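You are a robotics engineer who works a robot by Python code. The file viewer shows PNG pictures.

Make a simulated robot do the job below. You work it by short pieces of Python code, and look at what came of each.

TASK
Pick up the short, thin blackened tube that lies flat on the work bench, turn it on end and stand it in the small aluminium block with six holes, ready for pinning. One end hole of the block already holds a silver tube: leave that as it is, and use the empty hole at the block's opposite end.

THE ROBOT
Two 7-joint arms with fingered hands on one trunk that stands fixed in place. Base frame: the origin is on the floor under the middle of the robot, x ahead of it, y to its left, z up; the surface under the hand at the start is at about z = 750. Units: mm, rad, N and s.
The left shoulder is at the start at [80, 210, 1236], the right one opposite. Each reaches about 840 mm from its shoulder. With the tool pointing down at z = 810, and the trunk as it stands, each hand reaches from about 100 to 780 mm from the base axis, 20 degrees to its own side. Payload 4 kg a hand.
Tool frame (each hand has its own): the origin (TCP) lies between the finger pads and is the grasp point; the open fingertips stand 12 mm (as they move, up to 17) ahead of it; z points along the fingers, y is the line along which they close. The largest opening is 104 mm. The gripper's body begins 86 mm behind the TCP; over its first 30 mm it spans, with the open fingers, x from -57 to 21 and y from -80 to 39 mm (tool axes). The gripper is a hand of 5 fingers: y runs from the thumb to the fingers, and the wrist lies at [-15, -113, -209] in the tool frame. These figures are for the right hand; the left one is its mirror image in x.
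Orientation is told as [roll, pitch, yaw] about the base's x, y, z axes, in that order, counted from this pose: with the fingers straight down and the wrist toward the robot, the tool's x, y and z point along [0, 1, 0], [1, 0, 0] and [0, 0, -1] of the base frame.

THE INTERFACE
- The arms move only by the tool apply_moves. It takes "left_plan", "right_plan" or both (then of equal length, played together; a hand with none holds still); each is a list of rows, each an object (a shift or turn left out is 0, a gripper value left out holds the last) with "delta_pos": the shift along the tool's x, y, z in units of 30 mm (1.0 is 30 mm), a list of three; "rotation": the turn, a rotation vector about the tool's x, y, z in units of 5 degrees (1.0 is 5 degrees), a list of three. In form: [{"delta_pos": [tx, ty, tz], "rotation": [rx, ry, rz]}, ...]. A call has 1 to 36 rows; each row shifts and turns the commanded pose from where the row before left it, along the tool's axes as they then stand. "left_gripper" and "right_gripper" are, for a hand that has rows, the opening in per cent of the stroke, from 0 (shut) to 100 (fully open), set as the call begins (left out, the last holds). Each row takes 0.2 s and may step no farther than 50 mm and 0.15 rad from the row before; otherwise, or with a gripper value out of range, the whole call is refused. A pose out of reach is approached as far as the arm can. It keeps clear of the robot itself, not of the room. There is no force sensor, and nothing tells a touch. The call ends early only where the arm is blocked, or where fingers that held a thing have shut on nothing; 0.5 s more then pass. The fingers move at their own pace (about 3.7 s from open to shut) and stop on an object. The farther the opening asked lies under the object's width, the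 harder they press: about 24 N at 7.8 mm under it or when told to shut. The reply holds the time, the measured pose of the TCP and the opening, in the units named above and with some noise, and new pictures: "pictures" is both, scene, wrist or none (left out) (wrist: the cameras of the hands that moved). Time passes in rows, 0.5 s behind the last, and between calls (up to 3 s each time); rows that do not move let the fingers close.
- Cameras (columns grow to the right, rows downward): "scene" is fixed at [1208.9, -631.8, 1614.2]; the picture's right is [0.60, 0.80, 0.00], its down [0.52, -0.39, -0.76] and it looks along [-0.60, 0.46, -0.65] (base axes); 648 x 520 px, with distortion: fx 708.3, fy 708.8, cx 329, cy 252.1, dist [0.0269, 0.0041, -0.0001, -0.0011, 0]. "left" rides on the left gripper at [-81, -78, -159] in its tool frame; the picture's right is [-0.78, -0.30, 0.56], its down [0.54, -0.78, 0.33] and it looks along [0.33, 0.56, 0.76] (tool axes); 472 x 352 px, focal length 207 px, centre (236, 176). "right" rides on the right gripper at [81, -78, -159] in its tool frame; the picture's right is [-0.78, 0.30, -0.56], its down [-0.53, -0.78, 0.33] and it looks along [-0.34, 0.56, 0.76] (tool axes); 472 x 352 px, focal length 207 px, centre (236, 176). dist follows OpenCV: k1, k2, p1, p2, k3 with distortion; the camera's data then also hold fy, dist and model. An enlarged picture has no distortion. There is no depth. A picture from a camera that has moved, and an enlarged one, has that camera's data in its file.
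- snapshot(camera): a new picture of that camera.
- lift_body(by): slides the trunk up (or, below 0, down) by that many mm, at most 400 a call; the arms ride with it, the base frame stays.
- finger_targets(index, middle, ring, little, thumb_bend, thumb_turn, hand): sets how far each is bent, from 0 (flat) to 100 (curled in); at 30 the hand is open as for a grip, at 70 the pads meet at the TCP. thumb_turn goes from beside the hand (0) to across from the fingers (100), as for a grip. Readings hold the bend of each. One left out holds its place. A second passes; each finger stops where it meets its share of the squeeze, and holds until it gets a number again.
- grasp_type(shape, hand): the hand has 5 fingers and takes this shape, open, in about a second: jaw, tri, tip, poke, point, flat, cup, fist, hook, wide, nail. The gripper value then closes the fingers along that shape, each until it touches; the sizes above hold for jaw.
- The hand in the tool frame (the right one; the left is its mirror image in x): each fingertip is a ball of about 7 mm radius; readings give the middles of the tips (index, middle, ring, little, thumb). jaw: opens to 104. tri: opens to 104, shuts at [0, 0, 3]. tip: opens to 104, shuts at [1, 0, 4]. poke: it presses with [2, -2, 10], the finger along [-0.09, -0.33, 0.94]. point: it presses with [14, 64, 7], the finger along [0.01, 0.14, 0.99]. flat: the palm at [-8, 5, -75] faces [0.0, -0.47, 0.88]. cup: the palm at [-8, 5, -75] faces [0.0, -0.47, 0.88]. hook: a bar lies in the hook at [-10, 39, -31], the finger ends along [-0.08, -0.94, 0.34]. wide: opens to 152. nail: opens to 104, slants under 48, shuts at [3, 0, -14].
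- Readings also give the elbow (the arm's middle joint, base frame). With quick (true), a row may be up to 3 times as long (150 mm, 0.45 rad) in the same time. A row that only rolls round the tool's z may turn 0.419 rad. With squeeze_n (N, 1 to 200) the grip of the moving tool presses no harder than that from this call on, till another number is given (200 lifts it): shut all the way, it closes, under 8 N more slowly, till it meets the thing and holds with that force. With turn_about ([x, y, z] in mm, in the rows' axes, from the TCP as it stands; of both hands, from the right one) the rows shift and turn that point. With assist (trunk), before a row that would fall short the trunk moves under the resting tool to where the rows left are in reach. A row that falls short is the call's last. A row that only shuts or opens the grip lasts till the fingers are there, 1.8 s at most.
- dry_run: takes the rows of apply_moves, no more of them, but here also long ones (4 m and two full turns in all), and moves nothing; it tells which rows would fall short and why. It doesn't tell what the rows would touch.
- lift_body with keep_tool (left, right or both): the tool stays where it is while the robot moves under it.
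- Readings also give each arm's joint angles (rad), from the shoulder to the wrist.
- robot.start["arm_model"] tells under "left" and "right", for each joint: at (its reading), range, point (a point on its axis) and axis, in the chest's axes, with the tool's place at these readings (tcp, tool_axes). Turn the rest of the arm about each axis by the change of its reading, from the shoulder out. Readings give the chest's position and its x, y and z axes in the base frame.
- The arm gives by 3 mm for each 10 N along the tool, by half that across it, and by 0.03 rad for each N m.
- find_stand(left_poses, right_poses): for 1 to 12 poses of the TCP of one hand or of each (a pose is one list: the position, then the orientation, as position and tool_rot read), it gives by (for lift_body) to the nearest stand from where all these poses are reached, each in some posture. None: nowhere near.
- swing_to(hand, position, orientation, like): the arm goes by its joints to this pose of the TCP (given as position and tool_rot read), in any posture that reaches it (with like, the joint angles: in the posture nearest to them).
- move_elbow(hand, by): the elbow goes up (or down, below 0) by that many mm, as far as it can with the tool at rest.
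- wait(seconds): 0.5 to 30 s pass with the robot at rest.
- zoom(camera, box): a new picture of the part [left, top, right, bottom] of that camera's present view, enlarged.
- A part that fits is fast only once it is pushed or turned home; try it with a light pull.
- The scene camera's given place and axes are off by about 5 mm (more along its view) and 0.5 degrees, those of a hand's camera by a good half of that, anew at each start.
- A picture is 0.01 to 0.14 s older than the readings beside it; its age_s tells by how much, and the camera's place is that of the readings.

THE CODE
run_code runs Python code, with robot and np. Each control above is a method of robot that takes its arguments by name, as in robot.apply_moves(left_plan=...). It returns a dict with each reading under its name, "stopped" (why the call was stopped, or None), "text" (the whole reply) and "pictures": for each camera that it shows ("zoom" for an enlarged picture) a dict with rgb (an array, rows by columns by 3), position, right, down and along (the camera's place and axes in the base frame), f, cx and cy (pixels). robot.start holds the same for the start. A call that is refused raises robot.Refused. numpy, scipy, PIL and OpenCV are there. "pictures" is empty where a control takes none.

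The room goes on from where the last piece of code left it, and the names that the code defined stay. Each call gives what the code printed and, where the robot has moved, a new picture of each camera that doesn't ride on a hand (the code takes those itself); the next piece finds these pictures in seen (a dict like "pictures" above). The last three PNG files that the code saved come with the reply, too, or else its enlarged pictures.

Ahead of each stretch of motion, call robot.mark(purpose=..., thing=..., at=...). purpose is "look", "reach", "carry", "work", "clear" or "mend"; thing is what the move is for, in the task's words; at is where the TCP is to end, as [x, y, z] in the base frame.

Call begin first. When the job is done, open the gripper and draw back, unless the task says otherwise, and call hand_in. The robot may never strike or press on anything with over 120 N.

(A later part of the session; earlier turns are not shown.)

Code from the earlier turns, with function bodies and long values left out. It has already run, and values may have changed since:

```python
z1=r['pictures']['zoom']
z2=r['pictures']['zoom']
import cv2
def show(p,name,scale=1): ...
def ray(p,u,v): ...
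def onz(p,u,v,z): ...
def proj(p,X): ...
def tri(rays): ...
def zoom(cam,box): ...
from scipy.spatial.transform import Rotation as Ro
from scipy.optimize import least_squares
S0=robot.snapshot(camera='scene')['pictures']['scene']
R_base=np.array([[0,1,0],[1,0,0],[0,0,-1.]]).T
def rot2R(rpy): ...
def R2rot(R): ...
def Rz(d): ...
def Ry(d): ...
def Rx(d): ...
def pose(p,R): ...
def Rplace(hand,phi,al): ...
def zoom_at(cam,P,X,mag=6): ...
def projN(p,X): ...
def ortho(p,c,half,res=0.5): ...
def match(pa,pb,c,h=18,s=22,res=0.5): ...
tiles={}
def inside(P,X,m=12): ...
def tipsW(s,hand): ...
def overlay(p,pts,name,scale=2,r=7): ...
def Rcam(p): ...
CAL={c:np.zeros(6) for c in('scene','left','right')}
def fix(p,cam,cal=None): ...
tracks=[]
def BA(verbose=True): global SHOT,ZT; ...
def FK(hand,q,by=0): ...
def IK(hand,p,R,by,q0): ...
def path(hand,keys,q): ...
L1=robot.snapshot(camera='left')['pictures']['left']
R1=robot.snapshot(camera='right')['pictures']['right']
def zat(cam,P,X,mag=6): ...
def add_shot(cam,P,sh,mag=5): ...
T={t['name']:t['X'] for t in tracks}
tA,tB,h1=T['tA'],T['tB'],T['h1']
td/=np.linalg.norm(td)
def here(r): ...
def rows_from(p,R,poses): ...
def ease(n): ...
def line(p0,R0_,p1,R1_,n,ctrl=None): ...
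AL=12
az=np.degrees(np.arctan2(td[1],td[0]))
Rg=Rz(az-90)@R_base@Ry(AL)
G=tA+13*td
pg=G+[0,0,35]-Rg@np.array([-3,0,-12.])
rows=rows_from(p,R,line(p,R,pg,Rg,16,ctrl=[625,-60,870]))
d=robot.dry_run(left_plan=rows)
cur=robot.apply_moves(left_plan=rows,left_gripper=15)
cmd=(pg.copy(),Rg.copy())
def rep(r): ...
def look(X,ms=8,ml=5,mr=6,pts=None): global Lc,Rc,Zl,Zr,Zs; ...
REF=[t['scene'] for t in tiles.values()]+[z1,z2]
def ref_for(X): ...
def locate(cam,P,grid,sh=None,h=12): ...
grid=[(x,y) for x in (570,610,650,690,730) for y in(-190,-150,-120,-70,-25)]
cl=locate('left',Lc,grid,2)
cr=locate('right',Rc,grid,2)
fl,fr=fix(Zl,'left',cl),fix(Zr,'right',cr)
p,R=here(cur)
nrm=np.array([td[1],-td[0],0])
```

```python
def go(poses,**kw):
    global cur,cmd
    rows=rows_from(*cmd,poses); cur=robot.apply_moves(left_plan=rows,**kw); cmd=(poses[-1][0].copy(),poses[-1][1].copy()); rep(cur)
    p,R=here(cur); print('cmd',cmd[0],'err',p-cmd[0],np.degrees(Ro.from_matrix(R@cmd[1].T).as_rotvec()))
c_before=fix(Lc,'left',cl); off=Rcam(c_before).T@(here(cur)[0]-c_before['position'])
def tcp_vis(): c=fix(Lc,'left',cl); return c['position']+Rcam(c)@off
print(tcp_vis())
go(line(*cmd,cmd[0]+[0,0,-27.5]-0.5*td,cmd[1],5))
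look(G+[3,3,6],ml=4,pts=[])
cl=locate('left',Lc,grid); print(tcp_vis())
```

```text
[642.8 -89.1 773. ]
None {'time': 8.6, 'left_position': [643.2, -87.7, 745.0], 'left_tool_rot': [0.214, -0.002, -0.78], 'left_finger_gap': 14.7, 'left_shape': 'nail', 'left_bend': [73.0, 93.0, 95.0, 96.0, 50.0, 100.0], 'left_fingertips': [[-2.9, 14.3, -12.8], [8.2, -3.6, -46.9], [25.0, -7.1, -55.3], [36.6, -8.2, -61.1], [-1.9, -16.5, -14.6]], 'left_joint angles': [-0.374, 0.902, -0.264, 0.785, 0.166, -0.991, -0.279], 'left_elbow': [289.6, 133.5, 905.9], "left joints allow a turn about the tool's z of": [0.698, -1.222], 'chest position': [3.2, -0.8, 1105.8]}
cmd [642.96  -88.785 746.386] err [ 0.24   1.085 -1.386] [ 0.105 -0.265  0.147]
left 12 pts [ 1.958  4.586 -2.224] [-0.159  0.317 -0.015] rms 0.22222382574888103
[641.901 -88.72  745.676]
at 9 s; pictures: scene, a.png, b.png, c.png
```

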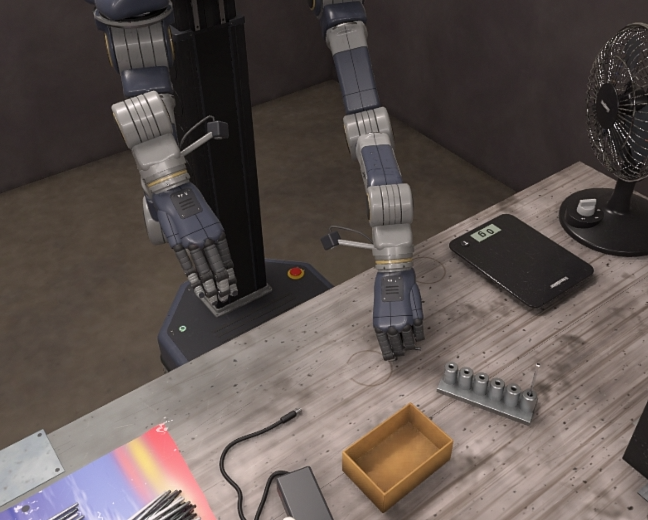

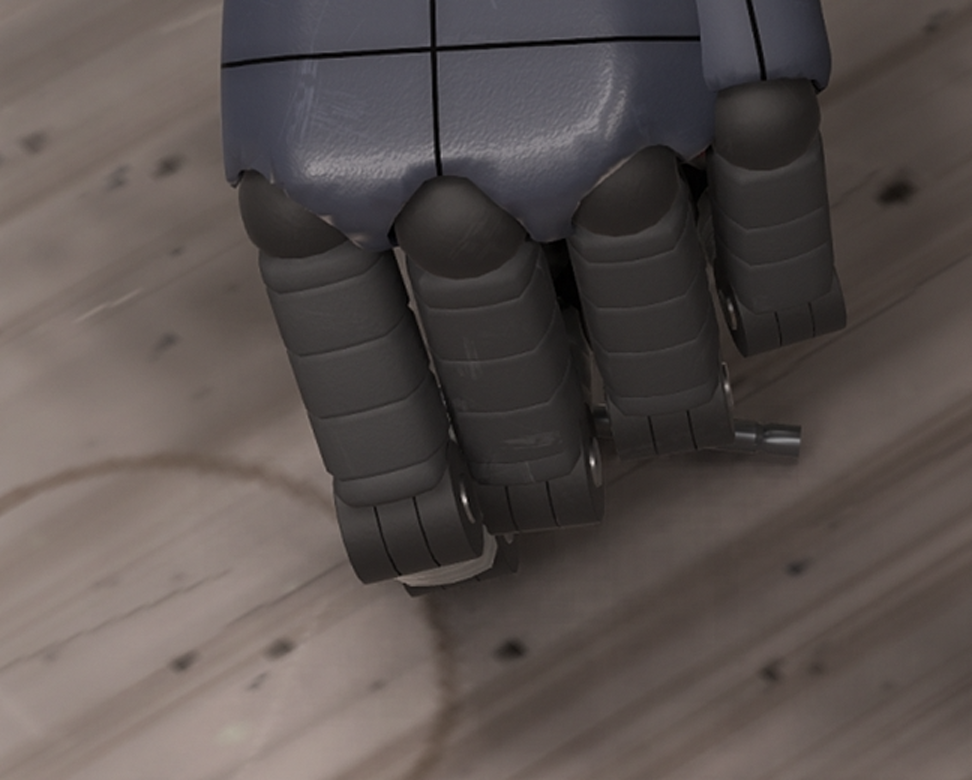

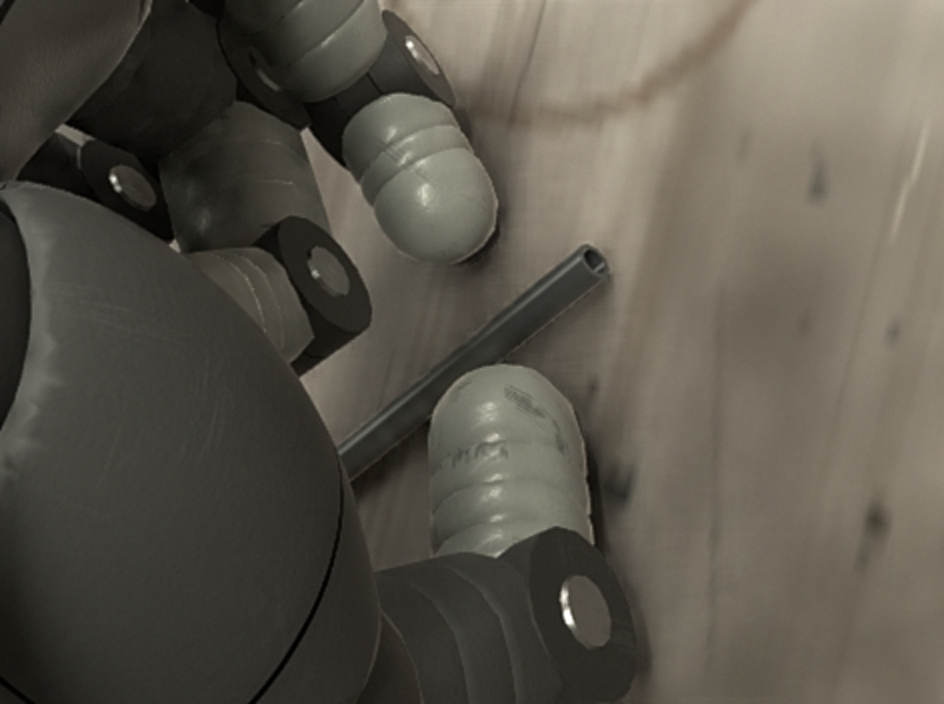

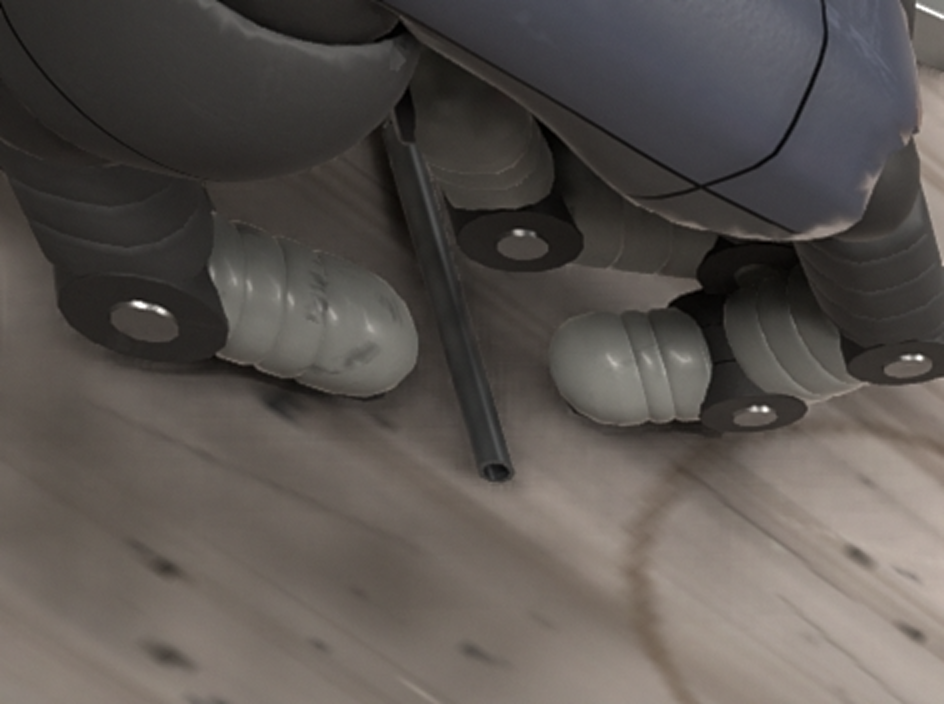

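```python
Zr_prev,Zl_prev=Zr,Zl
go([(cmd[0]+[0,0,-2.0],cmd[1])])
look(G+[3,3,6],ml=4,pts=[])
cl=locate('left',Lc,grid); print(tcp_vis())
def shift(pa,pb,u,v,h=22,s=25):
    A=cv2.cvtColor(pa['rgb'],cv2.COLOR_RGB2GRAY).astype(np.float32);B=cv2.cvtColor(pb['rgb'],cv2.COLOR_RGB2GRAY).astype(np.float32)
    u,v=int(u),int(v);m=cv2.matchTemplate(B[v-h-s:v+h+s,u-h-s:u+h+s],A[v-h:v+h,u-h:u+h],cv2.TM_CCOEFF_NORMED);_,mx,_,(i,j)=cv2.minMaxLoc(m)
    di=0.5*(m[j,i-1]-m[j,i+1])/(m[j,i-1]-2*m[j,i]+m[j,i+1]); dj=0.5*(m[j-1,i]-m[j+1,i])/(m[j-1,i]-2*m[j,i]+m[j+1,i])
    return round(mx,2),np.array([i+di-s-(pb['cx']-pa['cx']),j+dj-s-(pb['cy']-pa['cy'])])
for n,u,v in [('thumb',178,170),('index',305,184),('palm',350,92),('tube',248,235),('mid',260,122)]: print(n,shift(Zr_prev,Zr,u,v))
print(proj(Zr,G)-proj(Zr,G+[0,0,2]))
```

```text
None {'time': 9.5, 'left_position': [643.9, -87.7, 744.5], 'left_tool_rot': [0.214, -0.002, -0.78], 'left_finger_gap': 16.4, 'left_shape': 'nail', 'left_bend': [73.0, 93.0, 95.0, 96.0, 50.0, 100.0], 'left_fingertips': [[-3.7, 15.2, -14.1], [8.2, -3.6, -46.9], [25.0, -7.1, -55.3], [36.6, -8.2, -61.1], [-1.9, -16.5, -14.6]], 'left_joint angles': [-0.374, 0.901, -0.264, 0.787, 0.166, -0.988, -0.281], 'left_elbow': [289.9, 132.9, 907.2], "left joints allow a turn about the tool's z of": [0.698, -1.222], 'chest position': [3.1, -0.7, 1105.8]}
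cmd [642.96  -88.785 744.386] err [0.94  1.085 0.114] [ 0.105 -0.265  0.147]
left 12 pts [ 2.364  3.233 -1.536] [-0.1    0.288 -0.06 ] rms 0.1964670697950672
[641.856 -88.036 744.599]
thumb (0.98, array([-1.863,  1.961], dtype=float32))
index (0.99, array([0.243, 2.017], dtype=float32))
palm (0.98, array([-3.254,  2.257], dtype=float32))
tube (1.0, array([1.315, 1.039], dtype=float32))
mid (0.99, array([-2.419,  2.21 ], dtype=float32))
[-0.617  5.23 ]
at 9 s; pictures: scene, a.png, b.png, c.png
```

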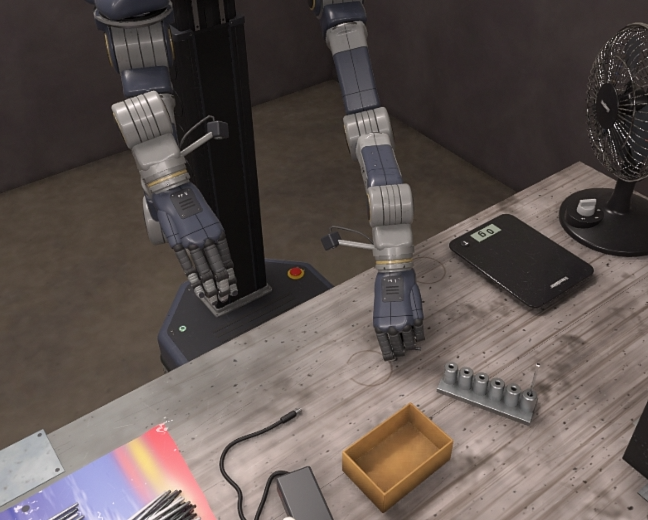

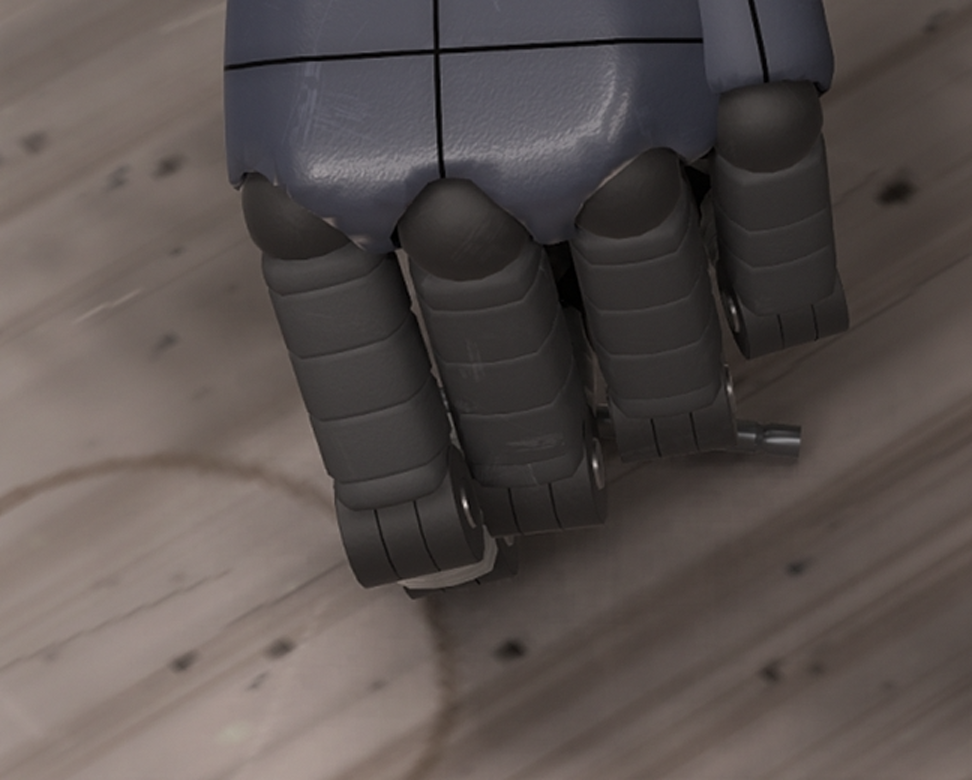

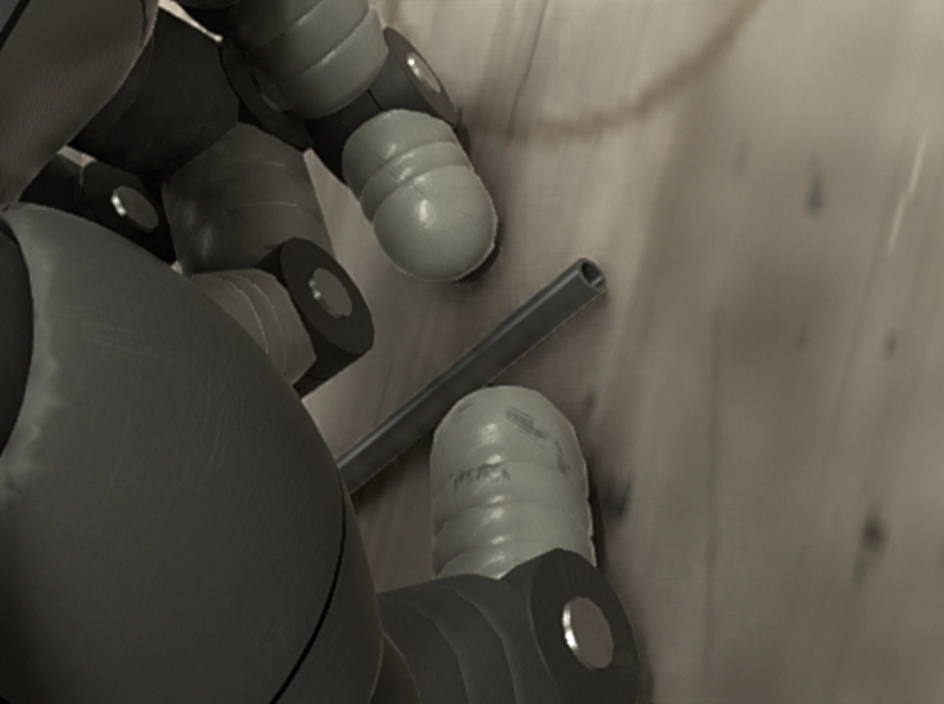

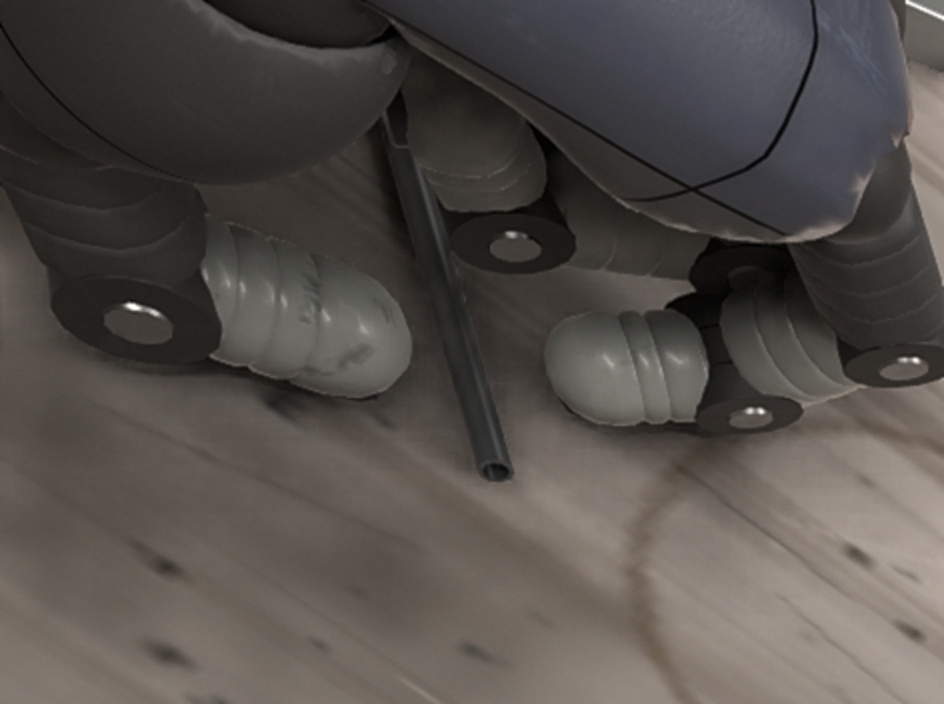

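```python
go([cmd],left_gripper=0,squeeze_n=5)
look(G+[3,3,6],ml=4,pts=[])
```

```text
None {'time': 11.2, 'left_position': [644.0, -87.8, 745.0], 'left_tool_rot': [0.213, -0.001, -0.778], 'left_finger_gap': 0.6, 'left_shape': 'nail', 'left_bend': [76.0, 96.0, 98.0, 99.0, 50.0, 100.0], 'left_fingertips': [[-3.4, 5.0, -14.6], [9.2, -4.4, -51.8], [24.9, -7.1, -59.9], [35.7, -7.9, -65.8], [-2.2, -10.4, -15.1]], 'left_joint angles': [-0.374, 0.901, -0.264, 0.787, 0.166, -0.99, -0.281], 'left_elbow': [289.9, 132.9, 907.2], "left joints allow a turn about the tool's z of": [0.698, -1.222], 'chest position': [3.0, -0.8, 1105.8]}
cmd [642.96  -88.785 744.386] err [1.04  0.985 0.614] [ 0.105 -0.184  0.262]
at 11 s; pictures: scene, a.png, b.png, c.png
```

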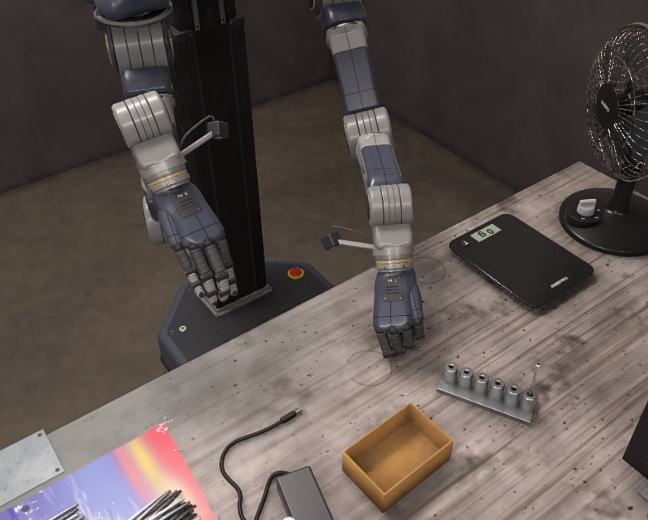

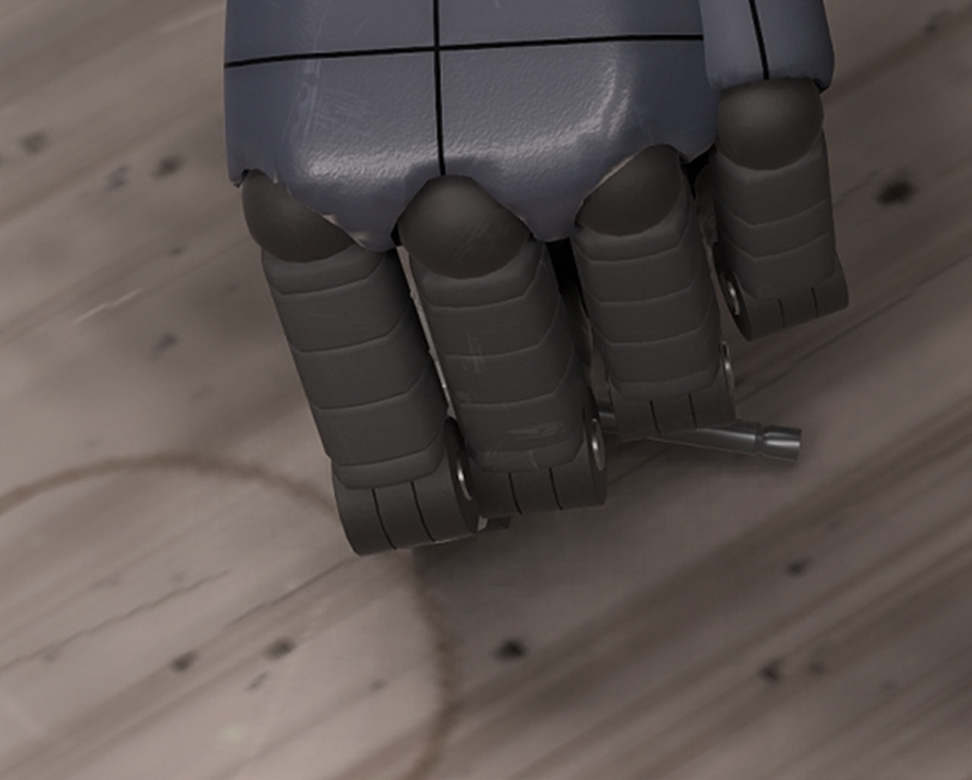

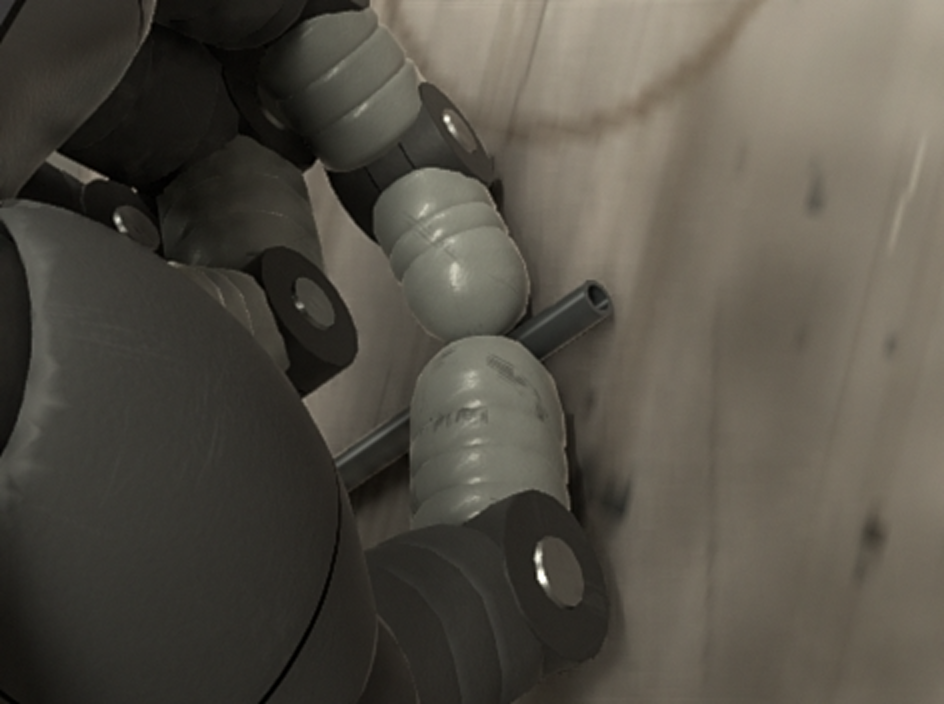

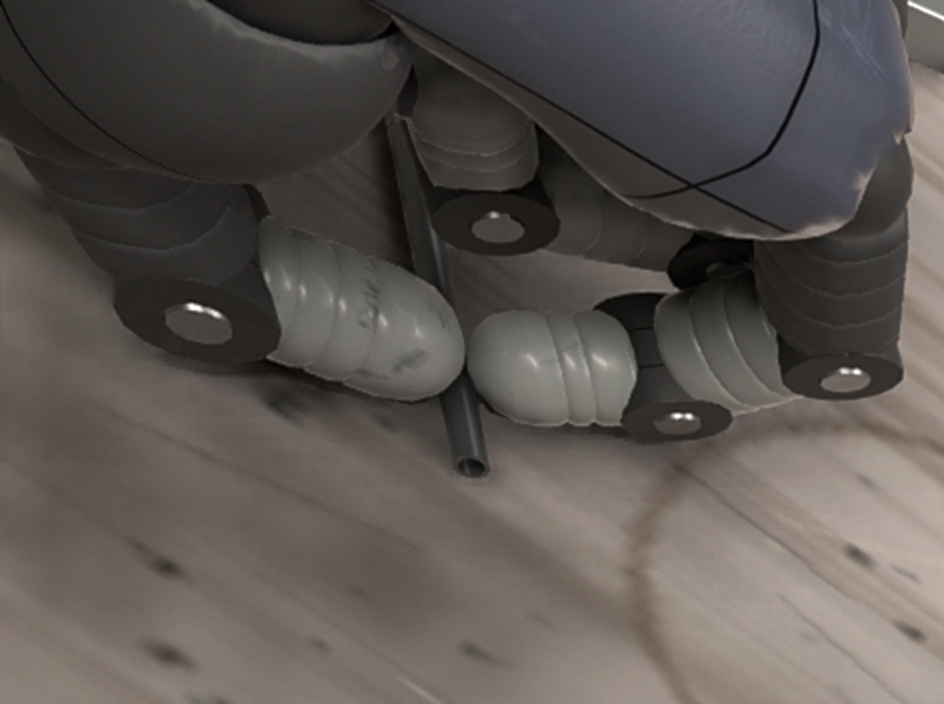

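```python
robot.mark(purpose='carry',thing='blackened tube',at=[float(h1[0]+4),float(h1[1]-3),815.0])
go([(cmd[0]+[0,0,8*i],cmd[1]) for i in (1,2,3)])
look(G+[8,8,22],ms=7,ml=3.5,pts=[])
```

```text
None {'time': 12.3, 'left_position': [644.0, -89.3, 767.0], 'left_tool_rot': [0.213, -0.001, -0.778], 'left_finger_gap': 0.0, 'left_shape': 'nail', 'left_bend': [76.0, 98.0, 100.0, 100.0, 50.0, 100.0], 'left_fingertips': [[-4.1, 3.5, -14.8], [8.6, -2.3, -55.4], [25.2, -6.7, -63.0], [37.3, -7.0, -68.4], [-2.9, -8.7, -16.6]], 'left_joint angles': [-0.372, 0.923, -0.262, 0.829, 0.168, -1.052, -0.278], 'left_elbow': [293.0, 132.9, 912.2], "left joints allow a turn about the tool's z of": [0.698, -1.396], 'chest position': [3.2, -0.8, 1105.8]}
cmd [642.96  -88.785 768.386] err [ 1.04  -0.515 -1.386] [ 0.105 -0.184  0.262]
at 12 s; pictures: scene, a.png, b.png, c.png
```

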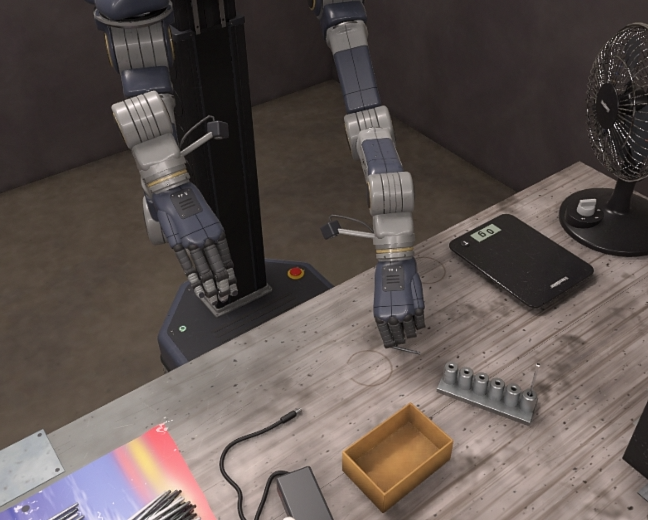

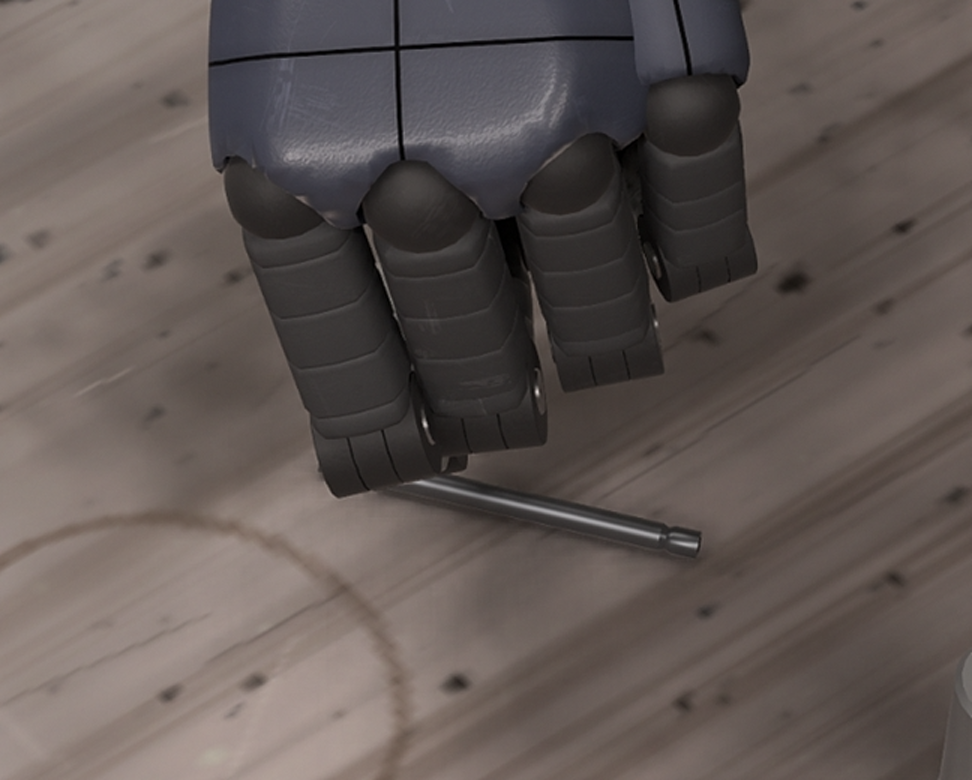

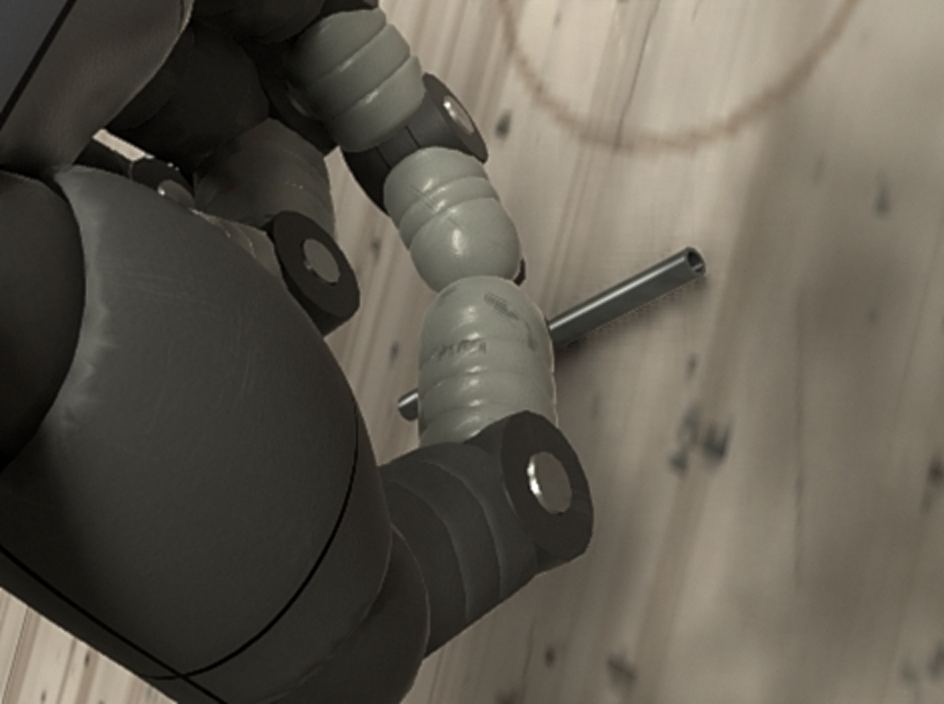

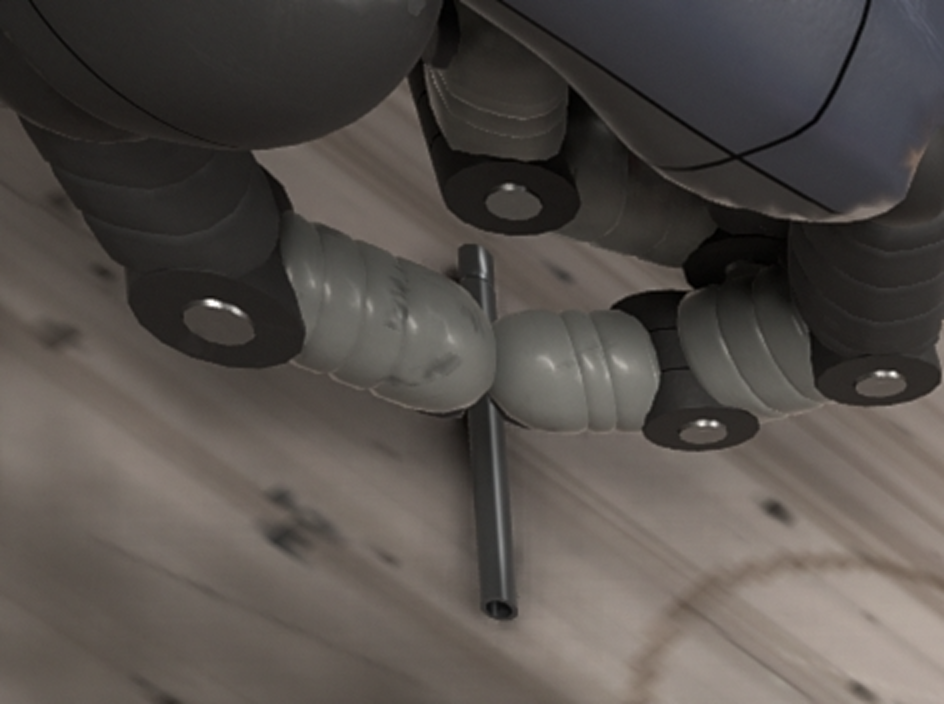

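```python
def J(p,X): return np.array([proj(p,X+e)-proj(p,X) for e in np.eye(3)]).T
A=np.vstack([J(Zl_prev,tA),J(Zr_prev,tA)])*2; dX=np.linalg.lstsq(A,np.array([7,24,-24,-5.]),rcond=None); print(dX[0],dX[1],dX[0]@td,dX[0]@nrm)
A2=A@np.array([nrm,[0,0,1]]).T; print(np.linalg.lstsq(A2,np.array([7,24,-24,-5.]),rcond=None)[:2])
cl=locate('left',Lc,grid);cr=locate('right',Rc,grid)
fl,fr,fs=fix(Zl,'left',cl),fix(Zr,'right',cr),fix(Zs,'scene')
print(onz(fl,695/2,263/2,752.4),onz(fr,499/2,608/2,752.4))
print(onz(fs,700/1.5,544/1.5,752.4),onz(fr,474/2,252/2,752.4))
M=tipsW(cur,'left')[[0,4]].mean(0)
def enh(p,g=0.6): return (255*(p['rgb']/255.)**g).astype(np.uint8)
show(enh(zat('left',Lc,M,9)),'a.png',2);show(enh(zat('right',Rc,M-[0,0,4],14)),'b.png',2)
TRc=tipsW(cur,'right')
show(np.hstack([enh(zat('right',Rc,TRc[4],7)),cv2.resize(enh(zat('scene',S0,TRc[:4].mean(0),12)),(439,352))]),'c.png',1.6)
```

```text
[-1.705  2.218 -0.079] [0.558] 0.3706780371347041 -2.773083841690212
(array([-2.968,  0.36 ]), array([1.612]))
left 15 pts [ 1.876  4.891 -2.024] [-0.142  0.25   0.009] rms 0.17549355432337002
right 15 pts [-0.099 -0.082  4.688] [ 0.28  -0.16   0.232] rms 0.12846225414496906
[ 629.642 -101.354  752.4  ] [ 629.798 -101.485  752.4  ]
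[678.499 -66.169 752.4  ] [678.91  -65.993 752.4  ]
at 12 s; pictures: a.png, b.png, c.png
```

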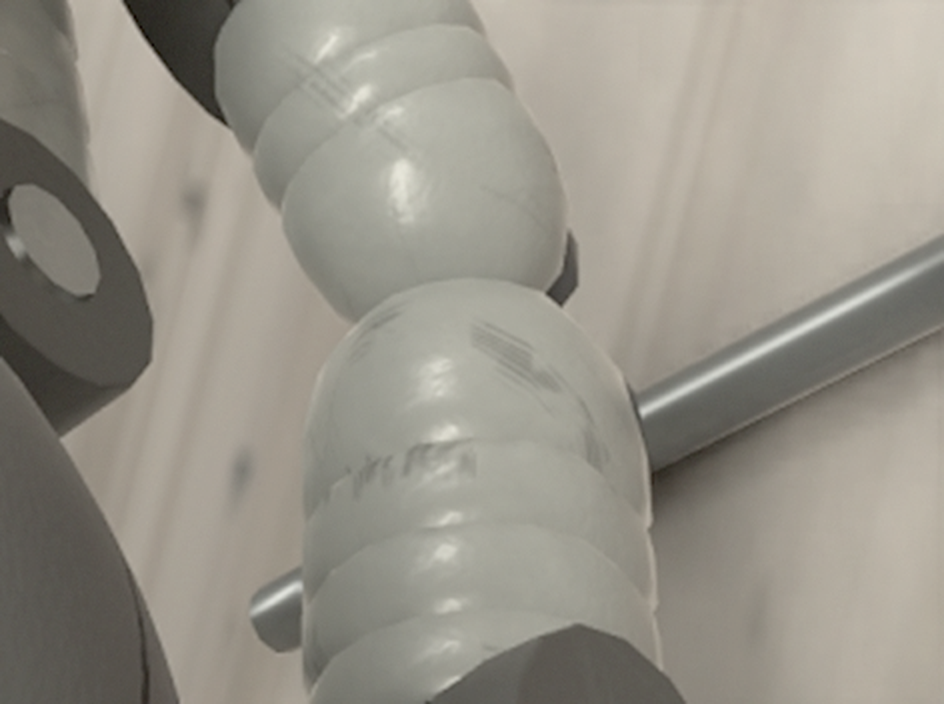

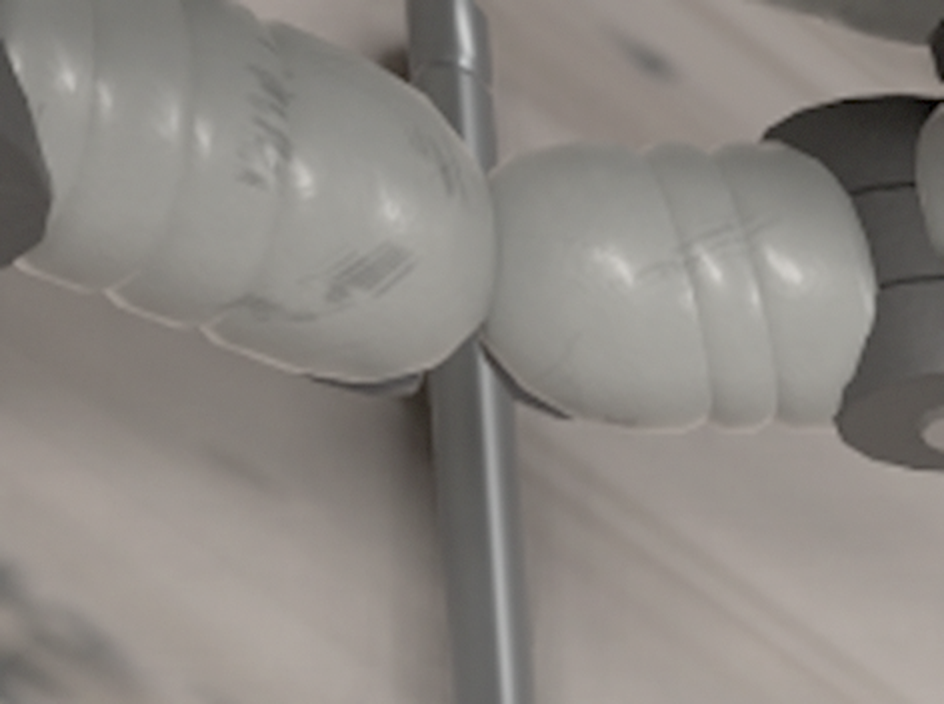

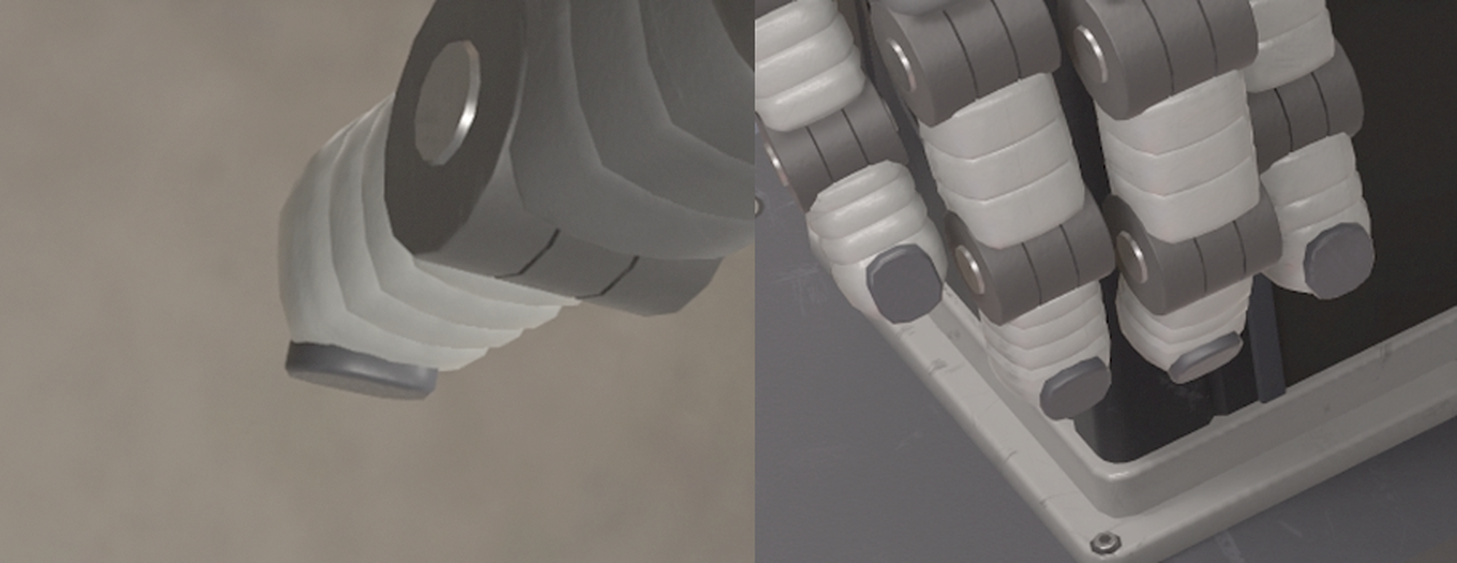

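```python
tA=np.array([629.7,-101.4,752.4]);tB=np.array([678.7,-66.1,752.4]);td=(tB-tA)/np.linalg.norm(tB-tA);nrm=np.array([td[1],-td[0],0])
az=np.degrees(np.arctan2(td[1],td[0])); Rg=Rz(az-90)@R_base
G=tA+15*td;G[2]=750
pg=G-Rg@np.array([-2,-1.5,0]); pg[2]=751
robot.mark(purpose='mend',thing='blackened tube',at=[float(pg[0]),float(pg[1]),742.0])
go(line(*cmd,pg,Rg,6,ctrl=[pg[0],pg[1],767]),left_gripper=15)
look(G+[3,3,8],ml=5,mr=8,pts=[])
cl=locate('left',Lc,grid); print(tcp_vis(), Rg.T@(G-tcp_vis()))
```

```text
None {'time': 13.9, 'left_position': [645.2, -92.8, 749.6], 'left_tool_rot': [0.006, 0.001, -0.945], 'left_finger_gap': 14.3, 'left_shape': 'nail', 'left_bend': [73.0, 93.0, 95.0, 96.0, 50.0, 100.0], 'left_fingertips': [[-2.5, 15.0, -12.7], [8.3, -3.6, -47.8], [24.7, -7.4, -55.0], [36.0, -7.8, -62.0], [-2.5, -14.8, -15.3]], 'left_joint angles': [-0.333, 1.025, -0.154, 0.574, 0.485, -1.038, -0.623], 'left_elbow': [315.6, 131.2, 935.4], "left joints allow a turn about the tool's z of": [0.349, -1.396], 'chest position': [3.4, -0.8, 1105.8]}
cmd [644.37 -92.68 751.  ] err [ 0.83 -0.12 -1.4 ] [ 0.248 -0.245  0.086]
left 14 pts [ 1.607  3.125 -1.837] [-0.078  0.274  0.02 ] rms 0.1642866477032036
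[643.654 -91.891 750.361] [-1.88  -0.441  0.361]
at 14 s; pictures: scene, a.png, b.png, c.png
```

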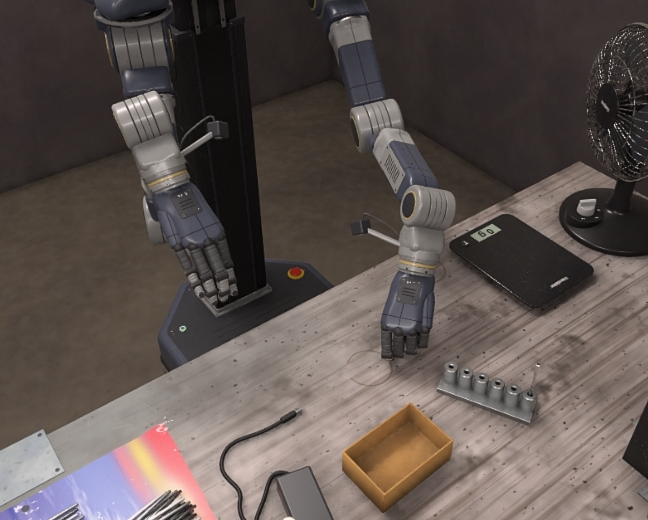

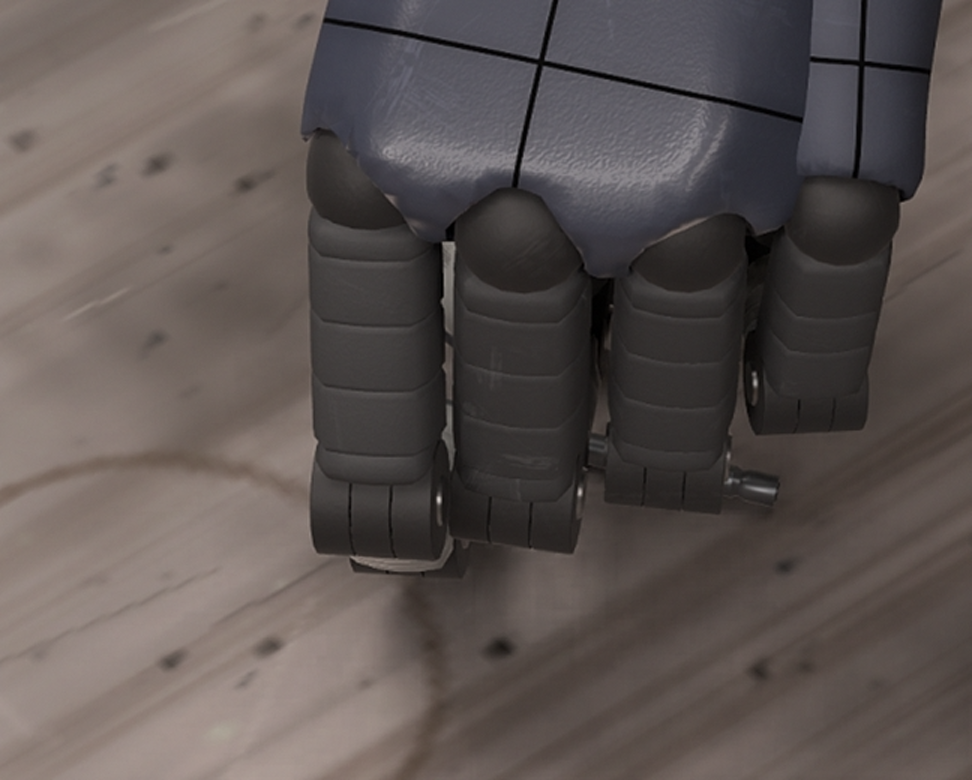

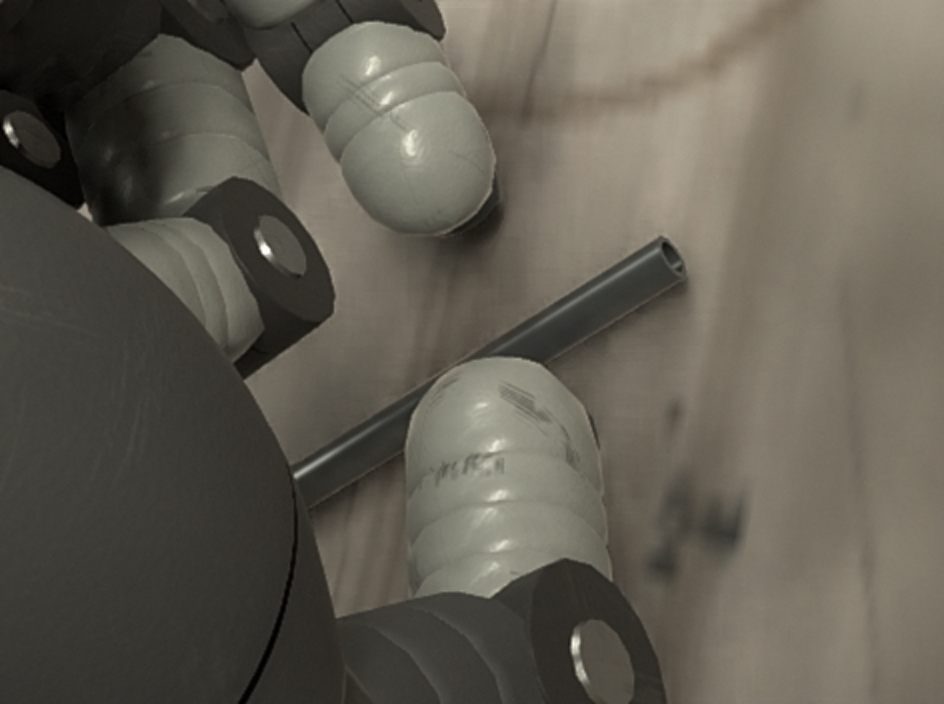

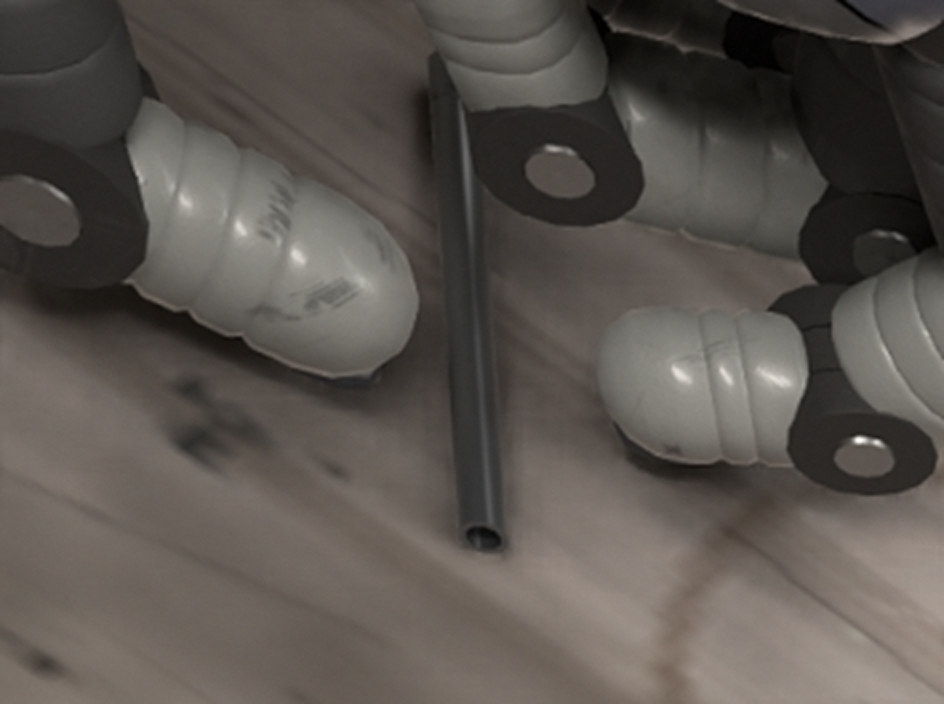

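```python
go([(cmd[0]+[0,0,-d],cmd[1]) for d in (4.5,8,9.7)])
Lc=robot.snapshot(camera='left')['pictures']['left']
Zr_open=zat('right',Rc,G+[0,0,5],10);Zl_open=zat('left',Lc,G+[0,0,5],6)
go([cmd],left_gripper=0,squeeze_n=5)
look(G+[0,0,5],ml=6,mr=10,pts=[])
cl=locate('left',Lc,grid); print(tcp_vis(), Rg.T@(G-tcp_vis()))
show(np.hstack([enh(Zl_open),enh(Zl)]),'b.png',1.6);show(np.hstack([enh(Zr_open),enh(Zr)]),'c.png',1.6)
```

```text
None {'time': 14.8, 'left_position': [646.0, -92.0, 743.3], 'left_tool_rot': [0.008, -0.002, -0.943], 'left_finger_gap': 14.9, 'left_shape': 'nail', 'left_bend': [73.0, 93.0, 95.0, 96.0, 50.0, 100.0], 'left_fingertips': [[-3.2, 14.0, -13.7], [8.3, -3.6, -47.8], [24.7, -7.4, -55.0], [36.0, -7.8, -62.0], [-2.5, -14.8, -15.3]], 'left_joint angles': [-0.335, 1.025, -0.15, 0.548, 0.49, -1.014, -0.637], 'left_elbow': [314.3, 132.0, 934.0], "left joints allow a turn about the tool's z of": [0.349, -1.396], 'chest position': [2.8, -0.9, 1107.3]}
cmd [644.37 -92.68 741.3 ] err [1.63 0.68 2.  ] [ 0.176 -0.439  0.201]
None {'time': 16.5, 'left_position': [646.9, -92.1, 742.3], 'left_tool_rot': [0.008, -0.004, -0.943], 'left_finger_gap': 0.5, 'left_shape': 'nail', 'left_bend': [76.0, 96.0, 98.0, 99.0, 50.0, 100.0], 'left_fingertips': [[-3.9, 6.6, -13.9], [7.3, -3.3, -51.5], [25.3, -6.9, -60.3], [35.2, -8.2, -66.2], [-3.7, -8.8, -14.2]], 'left_joint angles': [-0.335, 1.026, -0.15, 0.546, 0.49, -1.012, -0.639], 'left_elbow': [313.3, 129.9, 934.9], "left joints allow a turn about the tool's z of": [0.349, -1.396], 'chest position': [3.2, -0.9, 1107.2]}
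cmd [644.37 -92.68 741.3 ] err [2.53 0.58 1.  ] [ 0.083 -0.506  0.202]
left 13 pts [ 2.833  4.104 -1.755] [-0.179  0.262 -0.083] rms 0.1637001667527188
[645.331 -92.442 743.898] [-2.919 -1.869 -6.102]
at 16 s; pictures: scene, a.png, b.png, c.png
```

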